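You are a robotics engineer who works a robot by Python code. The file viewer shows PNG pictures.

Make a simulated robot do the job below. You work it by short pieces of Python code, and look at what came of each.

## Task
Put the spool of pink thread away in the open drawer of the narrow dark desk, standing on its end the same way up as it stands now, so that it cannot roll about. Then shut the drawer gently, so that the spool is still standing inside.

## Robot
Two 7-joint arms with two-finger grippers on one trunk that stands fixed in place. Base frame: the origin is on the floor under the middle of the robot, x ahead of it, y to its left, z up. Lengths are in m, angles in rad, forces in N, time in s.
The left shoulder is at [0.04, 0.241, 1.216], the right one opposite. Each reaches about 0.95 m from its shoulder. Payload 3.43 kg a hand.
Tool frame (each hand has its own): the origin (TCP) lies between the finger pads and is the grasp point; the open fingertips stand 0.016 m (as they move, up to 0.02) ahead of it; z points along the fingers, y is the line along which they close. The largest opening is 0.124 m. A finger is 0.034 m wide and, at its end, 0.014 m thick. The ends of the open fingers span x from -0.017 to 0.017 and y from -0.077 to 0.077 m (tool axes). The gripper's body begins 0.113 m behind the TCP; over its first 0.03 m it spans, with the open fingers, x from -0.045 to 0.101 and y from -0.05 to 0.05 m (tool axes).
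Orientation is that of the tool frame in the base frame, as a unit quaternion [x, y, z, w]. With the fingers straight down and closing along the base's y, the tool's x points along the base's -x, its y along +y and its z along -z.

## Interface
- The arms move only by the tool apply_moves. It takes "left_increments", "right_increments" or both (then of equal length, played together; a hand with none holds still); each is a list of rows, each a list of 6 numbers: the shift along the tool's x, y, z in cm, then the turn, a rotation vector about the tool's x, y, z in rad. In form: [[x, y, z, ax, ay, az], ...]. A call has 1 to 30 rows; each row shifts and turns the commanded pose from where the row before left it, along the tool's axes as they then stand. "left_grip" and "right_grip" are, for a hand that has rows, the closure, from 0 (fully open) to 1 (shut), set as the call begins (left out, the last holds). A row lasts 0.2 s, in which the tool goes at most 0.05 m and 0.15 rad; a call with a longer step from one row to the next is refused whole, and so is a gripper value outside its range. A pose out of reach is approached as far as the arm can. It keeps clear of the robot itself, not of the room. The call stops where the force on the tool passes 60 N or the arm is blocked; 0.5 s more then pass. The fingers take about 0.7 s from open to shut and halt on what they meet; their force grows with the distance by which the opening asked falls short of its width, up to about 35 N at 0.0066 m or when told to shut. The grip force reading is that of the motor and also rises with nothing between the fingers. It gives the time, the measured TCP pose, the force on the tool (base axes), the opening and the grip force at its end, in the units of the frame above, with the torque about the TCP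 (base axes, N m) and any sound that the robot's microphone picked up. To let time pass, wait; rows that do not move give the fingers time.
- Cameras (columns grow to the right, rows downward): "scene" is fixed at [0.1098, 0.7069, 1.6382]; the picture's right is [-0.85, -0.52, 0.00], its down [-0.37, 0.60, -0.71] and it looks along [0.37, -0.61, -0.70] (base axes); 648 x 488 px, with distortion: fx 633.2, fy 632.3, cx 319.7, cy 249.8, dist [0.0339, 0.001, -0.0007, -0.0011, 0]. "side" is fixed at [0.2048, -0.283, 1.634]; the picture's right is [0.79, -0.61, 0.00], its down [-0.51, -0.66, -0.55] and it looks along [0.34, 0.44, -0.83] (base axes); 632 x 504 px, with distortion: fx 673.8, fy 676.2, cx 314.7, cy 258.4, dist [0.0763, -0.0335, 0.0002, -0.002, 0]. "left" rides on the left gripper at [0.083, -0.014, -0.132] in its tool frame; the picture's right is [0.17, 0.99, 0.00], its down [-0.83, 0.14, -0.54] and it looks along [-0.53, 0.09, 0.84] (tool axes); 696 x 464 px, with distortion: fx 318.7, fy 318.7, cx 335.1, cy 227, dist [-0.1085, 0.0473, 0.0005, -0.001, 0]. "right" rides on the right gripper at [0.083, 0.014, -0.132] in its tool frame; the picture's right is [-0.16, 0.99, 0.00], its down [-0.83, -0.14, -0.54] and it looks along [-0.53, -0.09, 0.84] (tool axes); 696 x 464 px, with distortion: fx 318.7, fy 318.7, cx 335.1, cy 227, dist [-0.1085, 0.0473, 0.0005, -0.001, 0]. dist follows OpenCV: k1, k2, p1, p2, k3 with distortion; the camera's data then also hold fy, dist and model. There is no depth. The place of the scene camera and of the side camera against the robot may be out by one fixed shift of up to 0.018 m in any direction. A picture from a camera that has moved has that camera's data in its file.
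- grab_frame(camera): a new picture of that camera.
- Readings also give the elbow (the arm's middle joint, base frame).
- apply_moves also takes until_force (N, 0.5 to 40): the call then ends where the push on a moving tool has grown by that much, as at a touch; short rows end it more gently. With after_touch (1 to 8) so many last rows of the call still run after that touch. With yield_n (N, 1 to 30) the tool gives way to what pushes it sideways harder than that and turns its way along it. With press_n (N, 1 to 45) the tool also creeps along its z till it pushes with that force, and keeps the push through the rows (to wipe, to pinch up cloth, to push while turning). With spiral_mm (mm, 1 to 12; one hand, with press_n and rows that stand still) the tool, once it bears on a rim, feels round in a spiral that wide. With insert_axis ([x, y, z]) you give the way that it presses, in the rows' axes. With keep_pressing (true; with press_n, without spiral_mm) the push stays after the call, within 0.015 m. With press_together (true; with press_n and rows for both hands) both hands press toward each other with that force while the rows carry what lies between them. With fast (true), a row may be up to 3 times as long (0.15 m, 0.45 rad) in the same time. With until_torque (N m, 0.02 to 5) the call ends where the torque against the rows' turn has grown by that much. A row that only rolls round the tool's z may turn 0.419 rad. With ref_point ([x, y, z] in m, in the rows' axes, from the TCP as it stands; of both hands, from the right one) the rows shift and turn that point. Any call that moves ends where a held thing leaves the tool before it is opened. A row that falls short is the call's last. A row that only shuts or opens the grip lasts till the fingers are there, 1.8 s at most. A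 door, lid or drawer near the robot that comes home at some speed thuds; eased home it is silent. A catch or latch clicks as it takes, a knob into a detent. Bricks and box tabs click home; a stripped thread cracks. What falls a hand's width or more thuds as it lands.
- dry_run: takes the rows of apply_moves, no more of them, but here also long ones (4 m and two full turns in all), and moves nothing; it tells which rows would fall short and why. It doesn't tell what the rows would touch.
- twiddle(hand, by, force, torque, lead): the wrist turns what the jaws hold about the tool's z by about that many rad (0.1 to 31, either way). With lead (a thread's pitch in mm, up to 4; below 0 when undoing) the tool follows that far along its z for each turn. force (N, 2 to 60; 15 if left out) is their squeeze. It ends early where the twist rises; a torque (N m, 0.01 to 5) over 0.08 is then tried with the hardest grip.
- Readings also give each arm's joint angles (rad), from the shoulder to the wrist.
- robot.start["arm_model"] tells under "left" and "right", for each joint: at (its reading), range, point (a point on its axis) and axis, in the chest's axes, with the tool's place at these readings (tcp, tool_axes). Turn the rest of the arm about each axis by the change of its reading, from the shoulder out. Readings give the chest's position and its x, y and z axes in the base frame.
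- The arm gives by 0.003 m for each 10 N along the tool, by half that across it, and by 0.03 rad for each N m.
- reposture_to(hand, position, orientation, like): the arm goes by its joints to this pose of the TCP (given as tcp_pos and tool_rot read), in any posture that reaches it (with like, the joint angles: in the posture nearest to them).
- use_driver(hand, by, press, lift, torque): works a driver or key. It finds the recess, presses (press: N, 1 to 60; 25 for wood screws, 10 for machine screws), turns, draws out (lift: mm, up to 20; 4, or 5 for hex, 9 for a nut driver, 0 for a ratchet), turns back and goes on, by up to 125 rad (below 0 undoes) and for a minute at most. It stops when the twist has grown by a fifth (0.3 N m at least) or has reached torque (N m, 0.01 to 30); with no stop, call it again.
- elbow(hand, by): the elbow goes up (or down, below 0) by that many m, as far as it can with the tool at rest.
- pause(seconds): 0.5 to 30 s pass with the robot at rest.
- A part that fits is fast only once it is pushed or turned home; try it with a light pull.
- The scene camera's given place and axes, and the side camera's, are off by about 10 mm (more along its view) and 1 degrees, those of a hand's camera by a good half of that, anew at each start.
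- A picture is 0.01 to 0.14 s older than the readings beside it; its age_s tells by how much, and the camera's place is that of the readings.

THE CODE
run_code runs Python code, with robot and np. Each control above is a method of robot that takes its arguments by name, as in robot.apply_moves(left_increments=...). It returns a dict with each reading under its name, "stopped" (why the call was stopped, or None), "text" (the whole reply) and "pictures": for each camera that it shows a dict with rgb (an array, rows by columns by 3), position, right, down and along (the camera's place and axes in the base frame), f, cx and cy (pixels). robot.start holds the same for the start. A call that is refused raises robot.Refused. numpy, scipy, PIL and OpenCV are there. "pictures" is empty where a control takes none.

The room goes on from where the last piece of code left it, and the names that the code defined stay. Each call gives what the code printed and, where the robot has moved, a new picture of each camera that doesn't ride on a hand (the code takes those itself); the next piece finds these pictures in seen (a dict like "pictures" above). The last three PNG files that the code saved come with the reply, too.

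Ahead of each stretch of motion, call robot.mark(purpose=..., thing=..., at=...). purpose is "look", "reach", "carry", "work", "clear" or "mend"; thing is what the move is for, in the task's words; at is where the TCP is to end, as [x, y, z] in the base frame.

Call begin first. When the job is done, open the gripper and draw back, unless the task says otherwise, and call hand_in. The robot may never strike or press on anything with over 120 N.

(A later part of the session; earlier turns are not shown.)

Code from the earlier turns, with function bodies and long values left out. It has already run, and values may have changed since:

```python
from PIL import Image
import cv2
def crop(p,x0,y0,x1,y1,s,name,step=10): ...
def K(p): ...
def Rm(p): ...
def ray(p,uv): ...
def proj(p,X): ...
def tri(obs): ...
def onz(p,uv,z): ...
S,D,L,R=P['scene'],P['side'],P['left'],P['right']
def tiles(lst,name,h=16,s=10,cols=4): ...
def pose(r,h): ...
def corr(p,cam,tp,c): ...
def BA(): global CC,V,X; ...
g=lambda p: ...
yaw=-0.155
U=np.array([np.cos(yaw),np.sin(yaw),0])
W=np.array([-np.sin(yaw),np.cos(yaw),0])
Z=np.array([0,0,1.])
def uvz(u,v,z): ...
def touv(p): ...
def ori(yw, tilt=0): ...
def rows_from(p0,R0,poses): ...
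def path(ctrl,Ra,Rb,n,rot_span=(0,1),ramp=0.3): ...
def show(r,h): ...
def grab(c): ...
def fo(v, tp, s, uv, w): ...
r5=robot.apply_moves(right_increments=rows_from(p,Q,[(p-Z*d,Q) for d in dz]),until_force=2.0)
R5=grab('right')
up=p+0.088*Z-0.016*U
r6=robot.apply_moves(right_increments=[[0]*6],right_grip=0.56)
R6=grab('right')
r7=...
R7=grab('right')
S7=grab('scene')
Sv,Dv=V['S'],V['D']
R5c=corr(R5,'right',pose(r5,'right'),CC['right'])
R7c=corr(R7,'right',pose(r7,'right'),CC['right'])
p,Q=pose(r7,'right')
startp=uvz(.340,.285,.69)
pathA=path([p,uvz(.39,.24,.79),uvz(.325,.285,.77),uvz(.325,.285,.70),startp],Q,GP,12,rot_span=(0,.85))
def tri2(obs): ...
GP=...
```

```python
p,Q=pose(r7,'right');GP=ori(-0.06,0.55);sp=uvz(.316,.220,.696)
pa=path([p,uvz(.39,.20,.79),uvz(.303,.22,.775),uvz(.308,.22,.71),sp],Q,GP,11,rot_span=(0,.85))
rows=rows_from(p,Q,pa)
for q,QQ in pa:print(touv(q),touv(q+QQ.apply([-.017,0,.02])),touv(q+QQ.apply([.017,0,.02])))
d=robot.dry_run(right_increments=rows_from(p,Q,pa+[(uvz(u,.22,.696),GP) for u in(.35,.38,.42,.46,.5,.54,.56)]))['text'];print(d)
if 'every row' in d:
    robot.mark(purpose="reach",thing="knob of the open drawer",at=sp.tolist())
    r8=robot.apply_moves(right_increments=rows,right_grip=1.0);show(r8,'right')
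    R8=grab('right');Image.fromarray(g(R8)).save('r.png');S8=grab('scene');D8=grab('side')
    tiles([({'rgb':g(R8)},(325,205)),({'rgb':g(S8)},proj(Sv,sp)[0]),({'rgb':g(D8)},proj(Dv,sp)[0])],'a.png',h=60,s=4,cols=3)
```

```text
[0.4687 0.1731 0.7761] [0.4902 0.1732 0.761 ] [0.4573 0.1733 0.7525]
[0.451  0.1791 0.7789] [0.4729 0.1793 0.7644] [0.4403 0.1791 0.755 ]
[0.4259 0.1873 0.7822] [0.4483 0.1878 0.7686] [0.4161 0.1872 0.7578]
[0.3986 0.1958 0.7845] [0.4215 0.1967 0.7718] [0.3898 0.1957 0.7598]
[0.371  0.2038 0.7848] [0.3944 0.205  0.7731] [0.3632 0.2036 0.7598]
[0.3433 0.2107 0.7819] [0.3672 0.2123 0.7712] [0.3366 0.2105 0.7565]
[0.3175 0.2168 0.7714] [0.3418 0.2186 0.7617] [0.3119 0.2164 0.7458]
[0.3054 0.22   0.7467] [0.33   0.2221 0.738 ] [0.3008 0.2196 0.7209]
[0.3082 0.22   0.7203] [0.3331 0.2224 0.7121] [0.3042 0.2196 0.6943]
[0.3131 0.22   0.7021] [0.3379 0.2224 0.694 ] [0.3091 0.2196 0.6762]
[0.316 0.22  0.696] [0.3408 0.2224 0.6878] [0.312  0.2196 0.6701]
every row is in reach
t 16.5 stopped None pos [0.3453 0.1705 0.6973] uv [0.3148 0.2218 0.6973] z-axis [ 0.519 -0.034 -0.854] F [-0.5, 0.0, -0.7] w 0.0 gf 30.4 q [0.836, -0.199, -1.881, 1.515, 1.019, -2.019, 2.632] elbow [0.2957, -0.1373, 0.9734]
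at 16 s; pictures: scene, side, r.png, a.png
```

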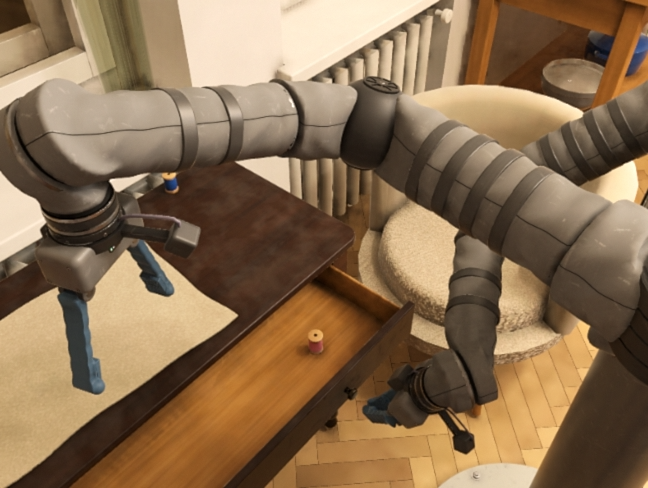

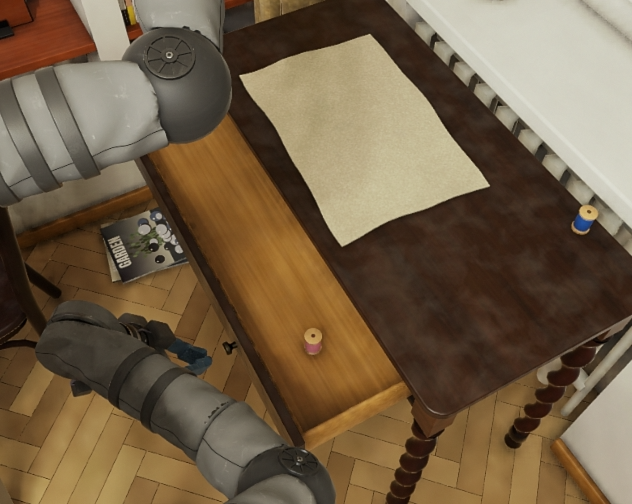

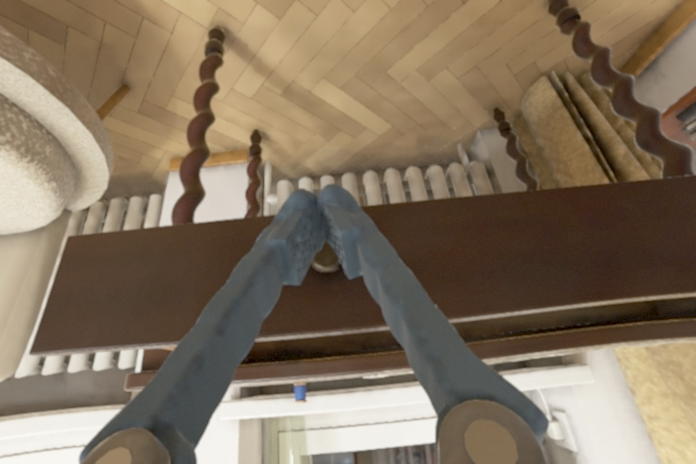

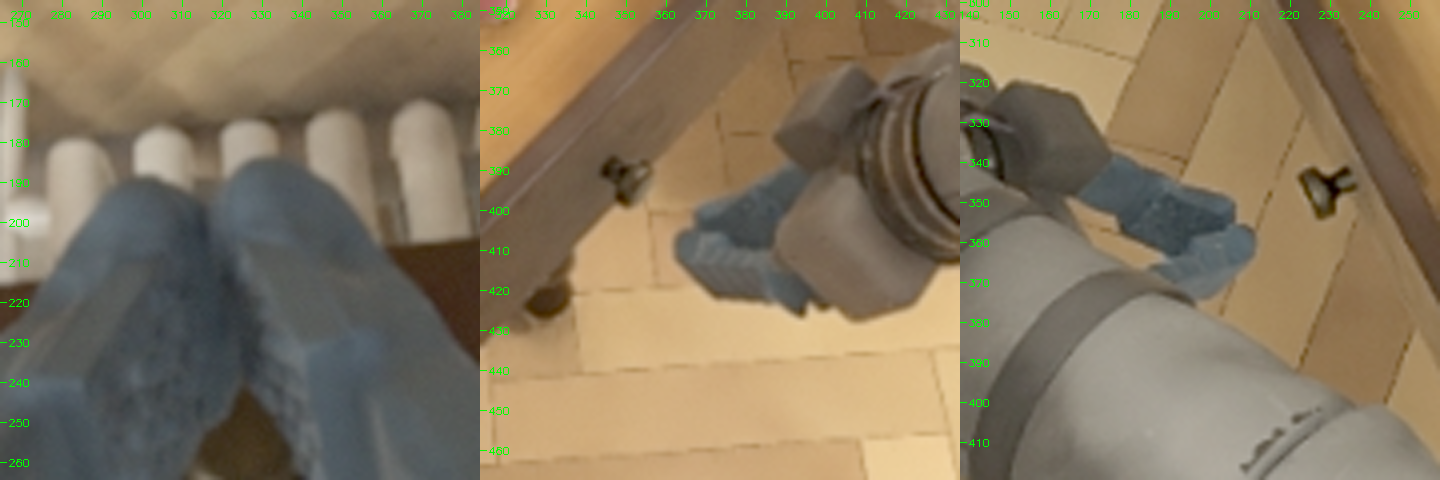

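```python
R8c=corr(R8,'right',pose(r8,'right'),CC['right'])
a=tri([(Sv,(366.5,409)),(Dv,(201.5,352.5))]);b=tri([(Sv,(371,402)),(Dv,(207,360.3))])
print('tips',touv(a[0]),a[1],touv(b[0]),b[1])
k=tri([(Sv,(352,393.3)),(Dv,(226,347.5)),(R8c,(326,257))]);print('knob',touv(k[0]),k[1],proj(R8c,X['knob']))
print('spool',touv(tri([(Sv,(315.5,334.5)),(Dv,(313,335.5))])[0]))
tiles([({'rgb':g(R8)},(325,250)),({'rgb':g(S8)},(360,400)),({'rgb':g(D8)},(215,352))],'a.png',h=28,s=8,cols=3)
```

```text
tips [0.325  0.2301 0.6967] [0.0002, 0.0002] [0.3274 0.2143 0.6961] [0.0, 0.0]
knob [0.3626 0.2205 0.6936] [0.0007, 0.0009, 0.0012] [[328.93791074 258.34427782]]
spool [0.4897 0.1714 0.701 ]
at 16 s; pictures: a.png
```

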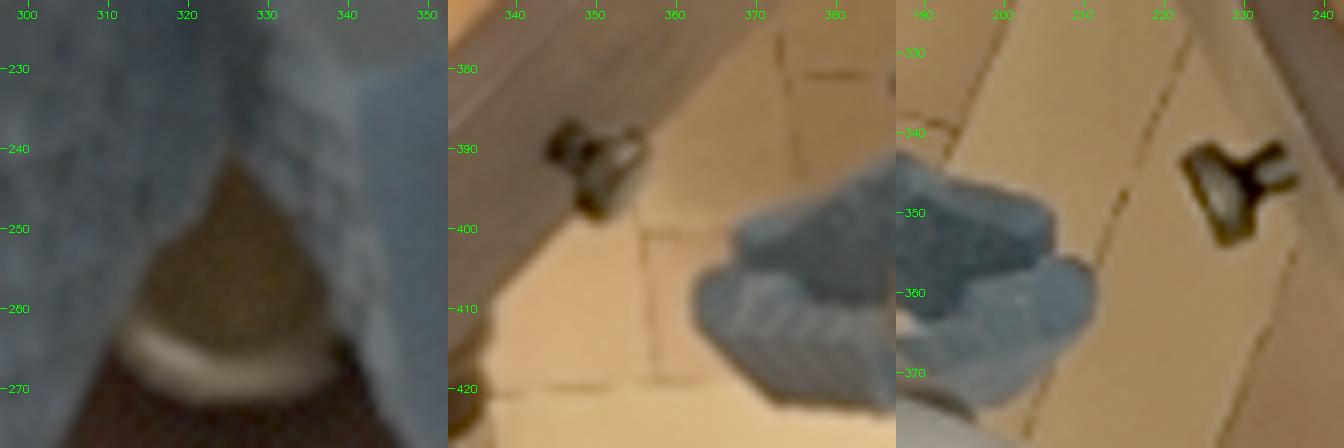

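```python
robot.mark(purpose="work",thing="drawer of the narrow dark desk",at=uvz(.543,.2205,.6935).tolist())
p,Q=pose(r8,'right');u0,v0,z0=touv(p)
steps=[.004,.007,.007,.005,.004,.004,.005,.006,.008,.008,.008,.008,.008,.007,.005,.003]
us=u0+np.cumsum(steps)
pa=[(uvz(u,v0+(.2205-v0)*min(1,(u-u0)/.018),z0+(.6935-z0)*min(1,(u-u0)/.018)),Q) for u in us]
r9=robot.apply_moves(right_increments=rows_from(p,Q,pa));show(r9,'right');print([l for l in r9['text'].split('\n') if not l.startswith('left')])
R9=grab('right');Image.fromarray(g(R9)).save('r.png');S9=grab('scene');D9=grab('side');pp,_=pose(r9,'right')
tiles([({'rgb':g(R9)},(325,235)),({'rgb':g(S9)},proj(Sv,pp)[0]),({'rgb':g(S9)},proj(Sv,uvz(.56,.171,.69))[0])],'a.png',h=40,s=6,cols=3)
```

```text
t 20.0 stopped None pos [0.439  0.1536 0.6928] uv [0.41   0.2195 0.6928] z-axis [ 0.516 -0.028 -0.856] F [-4.7, 2.4, -1.3] w 0.0 gf 31.3 q [0.937, -0.143, -1.834, 1.388, 0.97, -1.756, 2.386] elbow [0.3239, -0.1595, 0.9982]
['t: 20.0', 'right_tcp_pos: [0.439, 0.1536, 0.6928]', 'right_tool_rot: [0.027, 0.963, -0.007, 0.268]', 'right_force: [-4.7, 2.4, -1.3]', 'right_wrist_torque: [0.01, 0.01, -0.04]', 'right_gripper_width: 0.0', 'right_grasp_force: 31.3', 'right_joint angles: [0.937, -0.143, -1.834, 1.388, 0.97, -1.756, 2.386]', 'right_elbow: [0.3239, -0.1595, 0.9982]', "right joints allow a turn about the tool's z of: [1.047, -5.585]", 'chest position: [-0.0007, 0.0002, 1.2164]', 'chest axes: [[1.0, 0.0, 0.0001], [0.0, 1.0, -0.0001], [-0.0001, 0.0001, 1.0]]']
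at 20 s; pictures: scene, side, r.png, a.png
```

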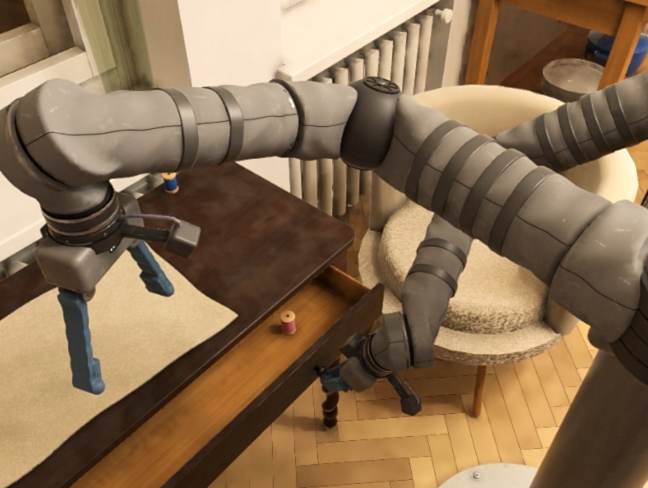

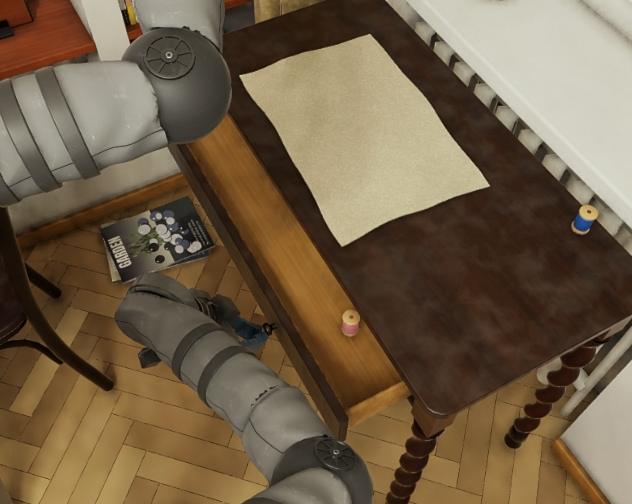

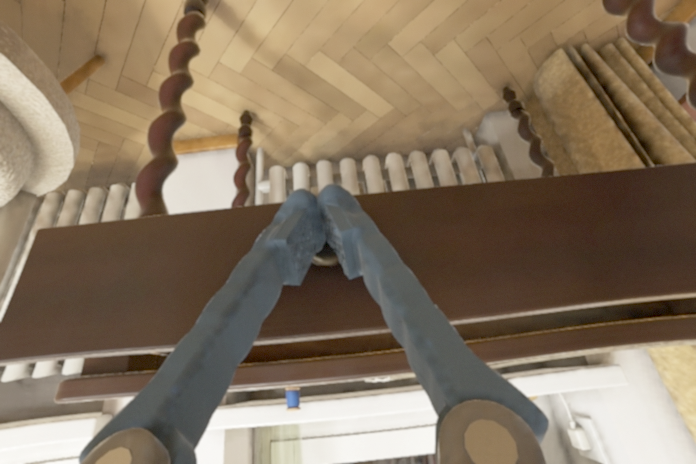

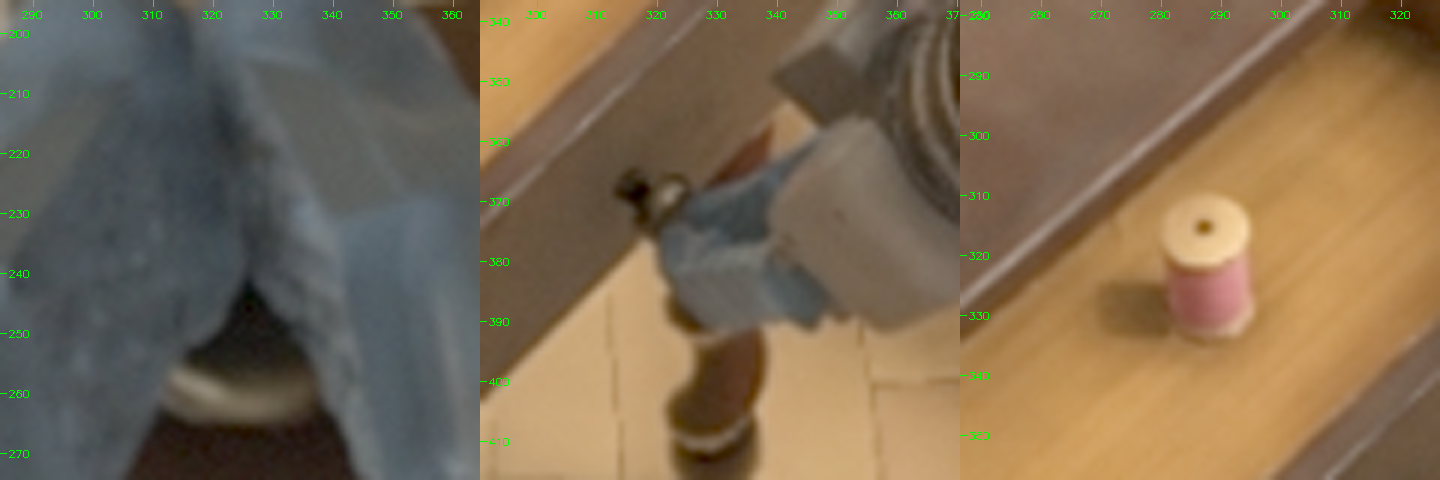

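```python
print('spool',touv(tri([(Sv,(287.2,315.3)),(Dv,(351,317))])[0]))
p,Q=pose(r9,'right')
steps=[.003]+[.0125]*8+[.004,.003]+[.0024]*19
rows=rows_from(p,Q,[(p+U*d,Q) for d in np.cumsum(steps)])
r10=robot.apply_moves(right_increments=rows,until_force=8);show(r10,'right');print([l for l in r10['text'].split('\n') if not l.startswith('left')])
R10=grab('right');Image.fromarray(g(R10)).save('r.png');S10=grab('scene');D10=grab('side');pp,_=pose(r10,'right')
tiles([({'rgb':g(S10)},(300,300)),({'rgb':g(D10)},(390,380))],'a.png',h=70,s=4,cols=2)
```

```text
spool [0.5597 0.1719 0.7005]
t 27.4 stopped stopped in row 23 (right hand): the force on the tool changed by as much as was asked; the commanded pose now lies on the row's line, as far along as the tool got pos [0.5668 0.133  0.6934] uv [0.5395 0.2189 0.6934] z-axis [ 0.519 -0.032 -0.854] F [-1.2, -0.2, -1.1] w 0.0 gf 30.7 q [1.03, -0.161, -1.78, 1.052, 0.958, -1.414, 2.021] elbow [0.3409, -0.152, 1.0254]
['t: 27.4', 'right_tcp_pos: [0.5668, 0.133, 0.6934]', 'right_tool_rot: [0.028, 0.962, -0.009, 0.27]', 'right_force: [-1.2, -0.2, -1.1]', 'right_wrist_torque: [-0.02, -0.02, -0.01]', 'right_gripper_width: 0.0', 'right_grasp_force: 30.7', 'right_joint angles: [1.03, -0.161, -1.78, 1.052, 0.958, -1.414, 2.021]', 'right_elbow: [0.3409, -0.152, 1.0254]', "right joints allow a turn about the tool's z of: [1.396, -5.236]", 'chest position: [-0.0005, 0.0001, 1.2164]', 'chest axes: [[1.0, -0.0001, 0.0], [0.0001, 1.0, 0.0], [0.0, 0.0, 1.0]]', 'heard: thud', "stopped in row 23 (right hand): the force on the tool changed by as much as was asked; the commanded pose now lies on the row's line, as far along as the tool got"]
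at 27 s; pictures: scene, side, r.png, a.png
```

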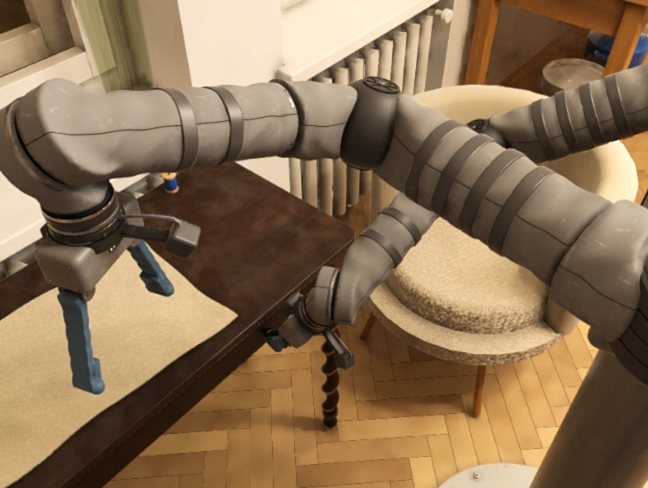

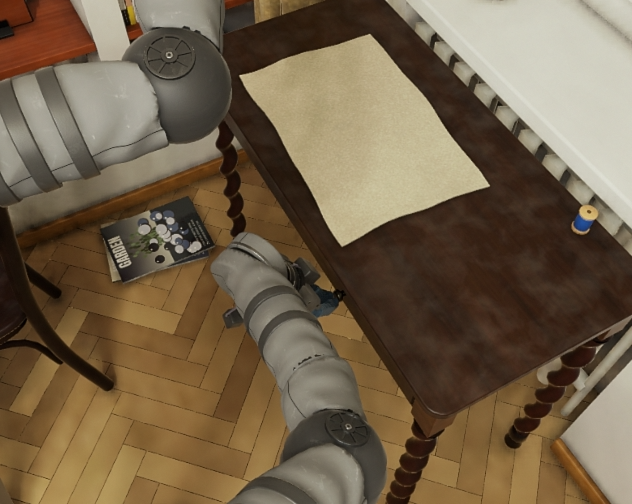

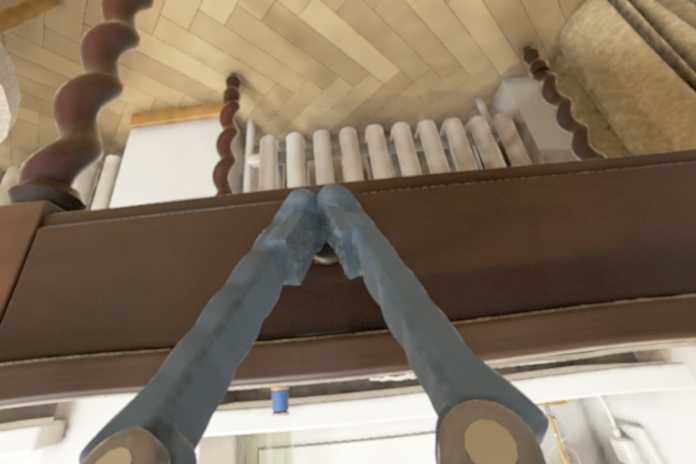

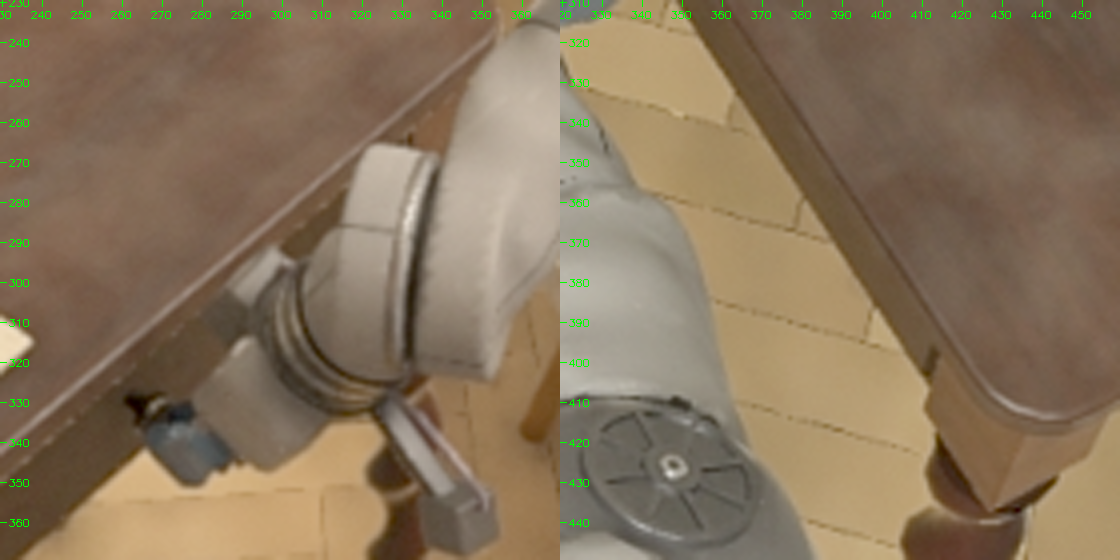

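```python
R10c=corr(R10,'right',pose(r10,'right'),CC['right']);R9c=corr(R9,'right',pose(r9,'right'),CC['right'])
def avg(c,n=8):
    ps=[grab(c) for _ in range(n)];q=dict(ps[0]);q['rgb']=np.mean([x['rgb'] for x in ps],0).astype(np.uint8);return q
Ra=avg('right',4);Da=avg('side',4);Sa=avg('scene',4)
tiles([({'rgb':g(R9)},(325,250)),({'rgb':g(Ra)},(325,250)),({'rgb':g(Ra)},(45,220)),({'rgb':g(D)},(412,402)),({'rgb':g(Da)},(412,402)),({'rgb':g(Da)},(232,125))],'a.png',h=28,s=8,cols=3)
def df(a,b):
    a=cv2.GaussianBlur(a['rgb'],(0,0),.8).astype(float);b=cv2.GaussianBlur(b['rgb'],(0,0),.8).astype(float);b*=np.median(a/(b+1));return np.clip(abs(a-b)*4,0,255).astype(np.uint8)
Image.fromarray(np.hstack([df(S9,Sa),df(D9,Da)[:488]])).save('b.png')
crop(g(Ra),0,0,696,464,2,'c.png',50)
for u in(.575,.581,.587):print(u,proj(R10c,uvz(u,.0194,.6457)),proj(Dv,uvz(u,.0194,.6457)))
print(proj(R9c,uvz(.451,.0194,.6457)),proj(R8c,uvz(.381,.0194,.6457)))
```

```text
0.575 [[ 33.03827003 220.10359648]] [[406.96471946 405.78023127]]
0.581 [[ 40.87363975 224.02029438]] [[410.18734956 404.0347249 ]]
0.587 [[ 48.26637548 227.74923154]] [[413.40042515 402.2951818 ]]
[[ 41.96816304 224.76453128]] [[ 68.51322105 231.50685626]]
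at 27 s; pictures: a.png, b.png, c.png
```

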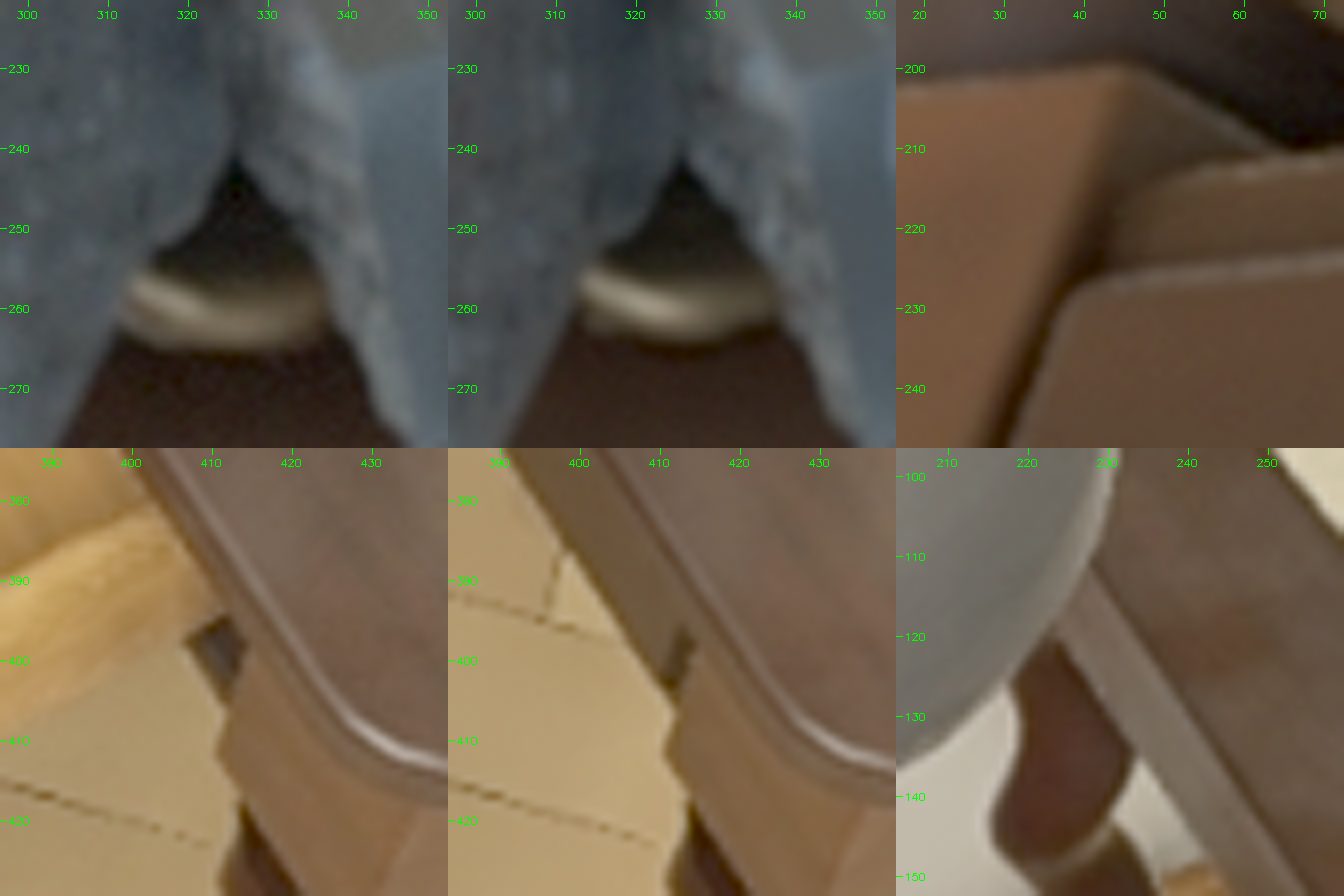

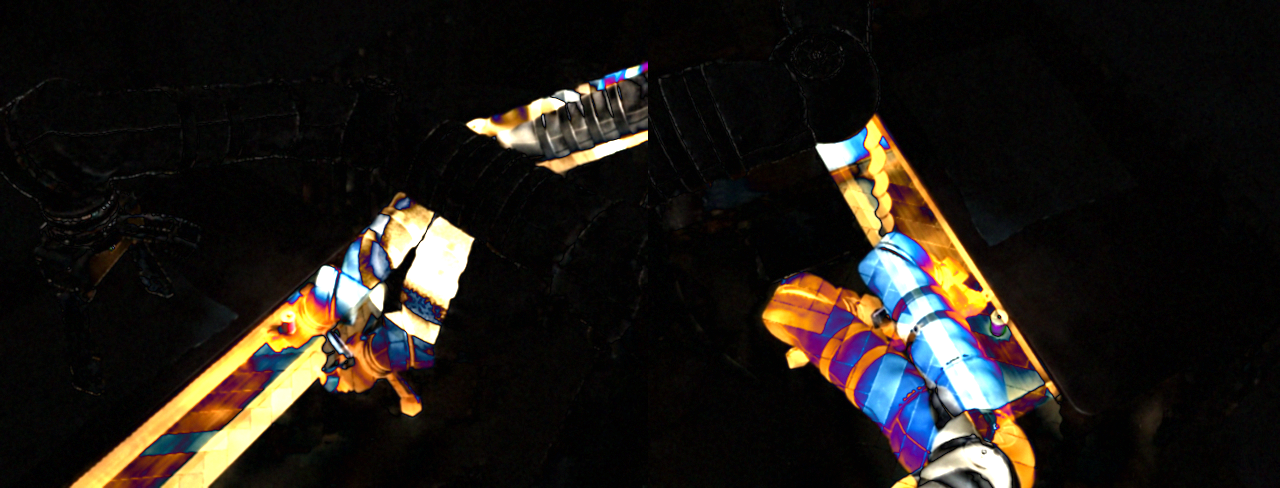

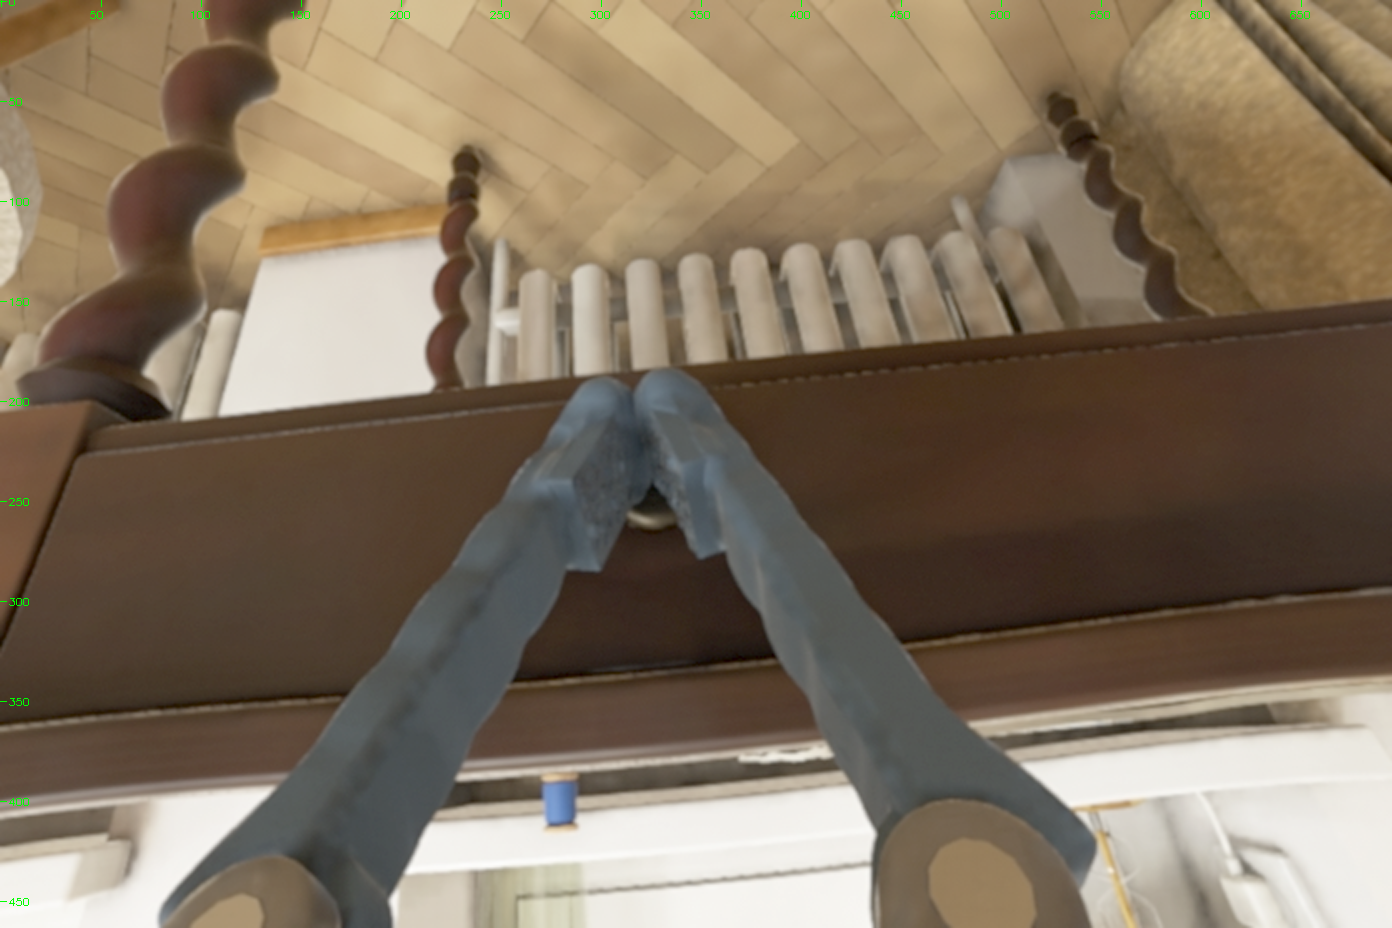

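```python
p,Q=pose(r10,'right');e=p-0.115*U-0.04*W+0.09*Z
rows=rows_from(p,Q,path([p,p-0.06*U+0.015*Z,e],Q,Q,7))
d=robot.dry_run(right_increments=rows)['text'];print(d)
if 'every row' in d:
    robot.mark(purpose="clear",thing="drawer of the narrow dark desk",at=e.tolist())
    r11=robot.apply_moves(right_increments=rows,right_grip=0.0);show(r11,'right');print([l for l in r11['text'].split('\n') if 'heard' in l])
R11=grab('right');Image.fromarray(g(R11)).save('r.png')
tiles([({'rgb':g(grab('scene'))},(300,300)),({'rgb':g(grab('side'))},(390,380))],'a.png',h=70,s=4,cols=2)
```

```text
every row is in reach
t 29.4 stopped None pos [0.4471 0.1119 0.7842] uv [0.4245 0.1796 0.7842] z-axis [ 0.521 -0.035 -0.853] F [0.9, -0.3, 0.0] w 0.1241 gf 0.1 q [1.068, -0.003, -1.738, 1.703, 1.187, -2.011, 2.494] elbow [0.3581, -0.2102, 1.0339]
[]
at 29 s; pictures: scene, side, r.png, a.png
```

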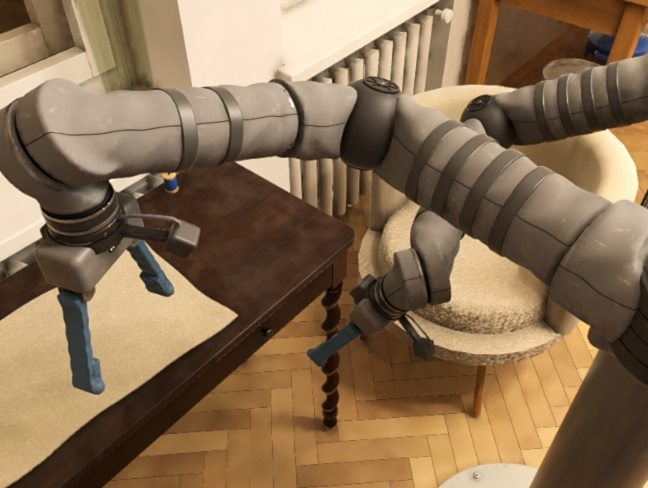

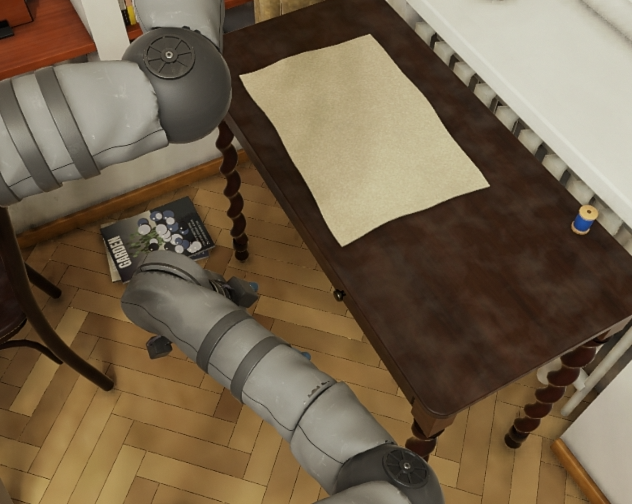

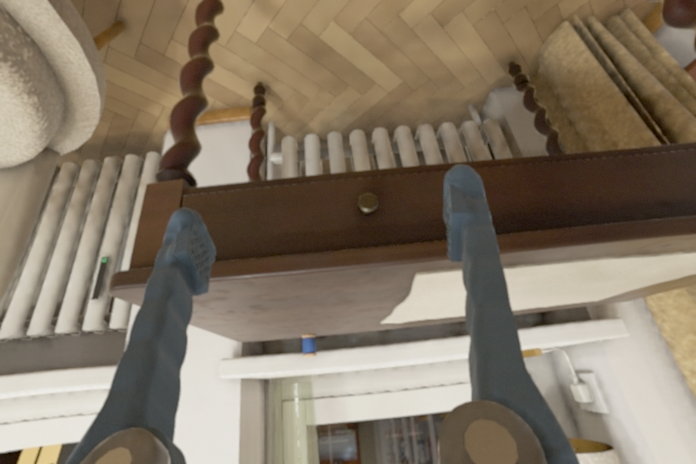

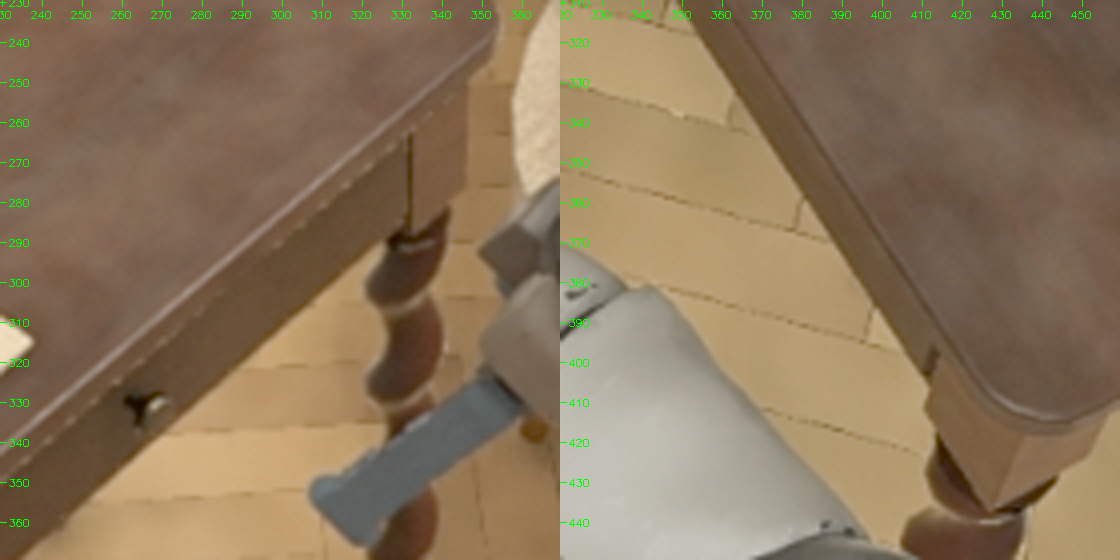

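Request:
hand_in()

```text
Handed in.
```

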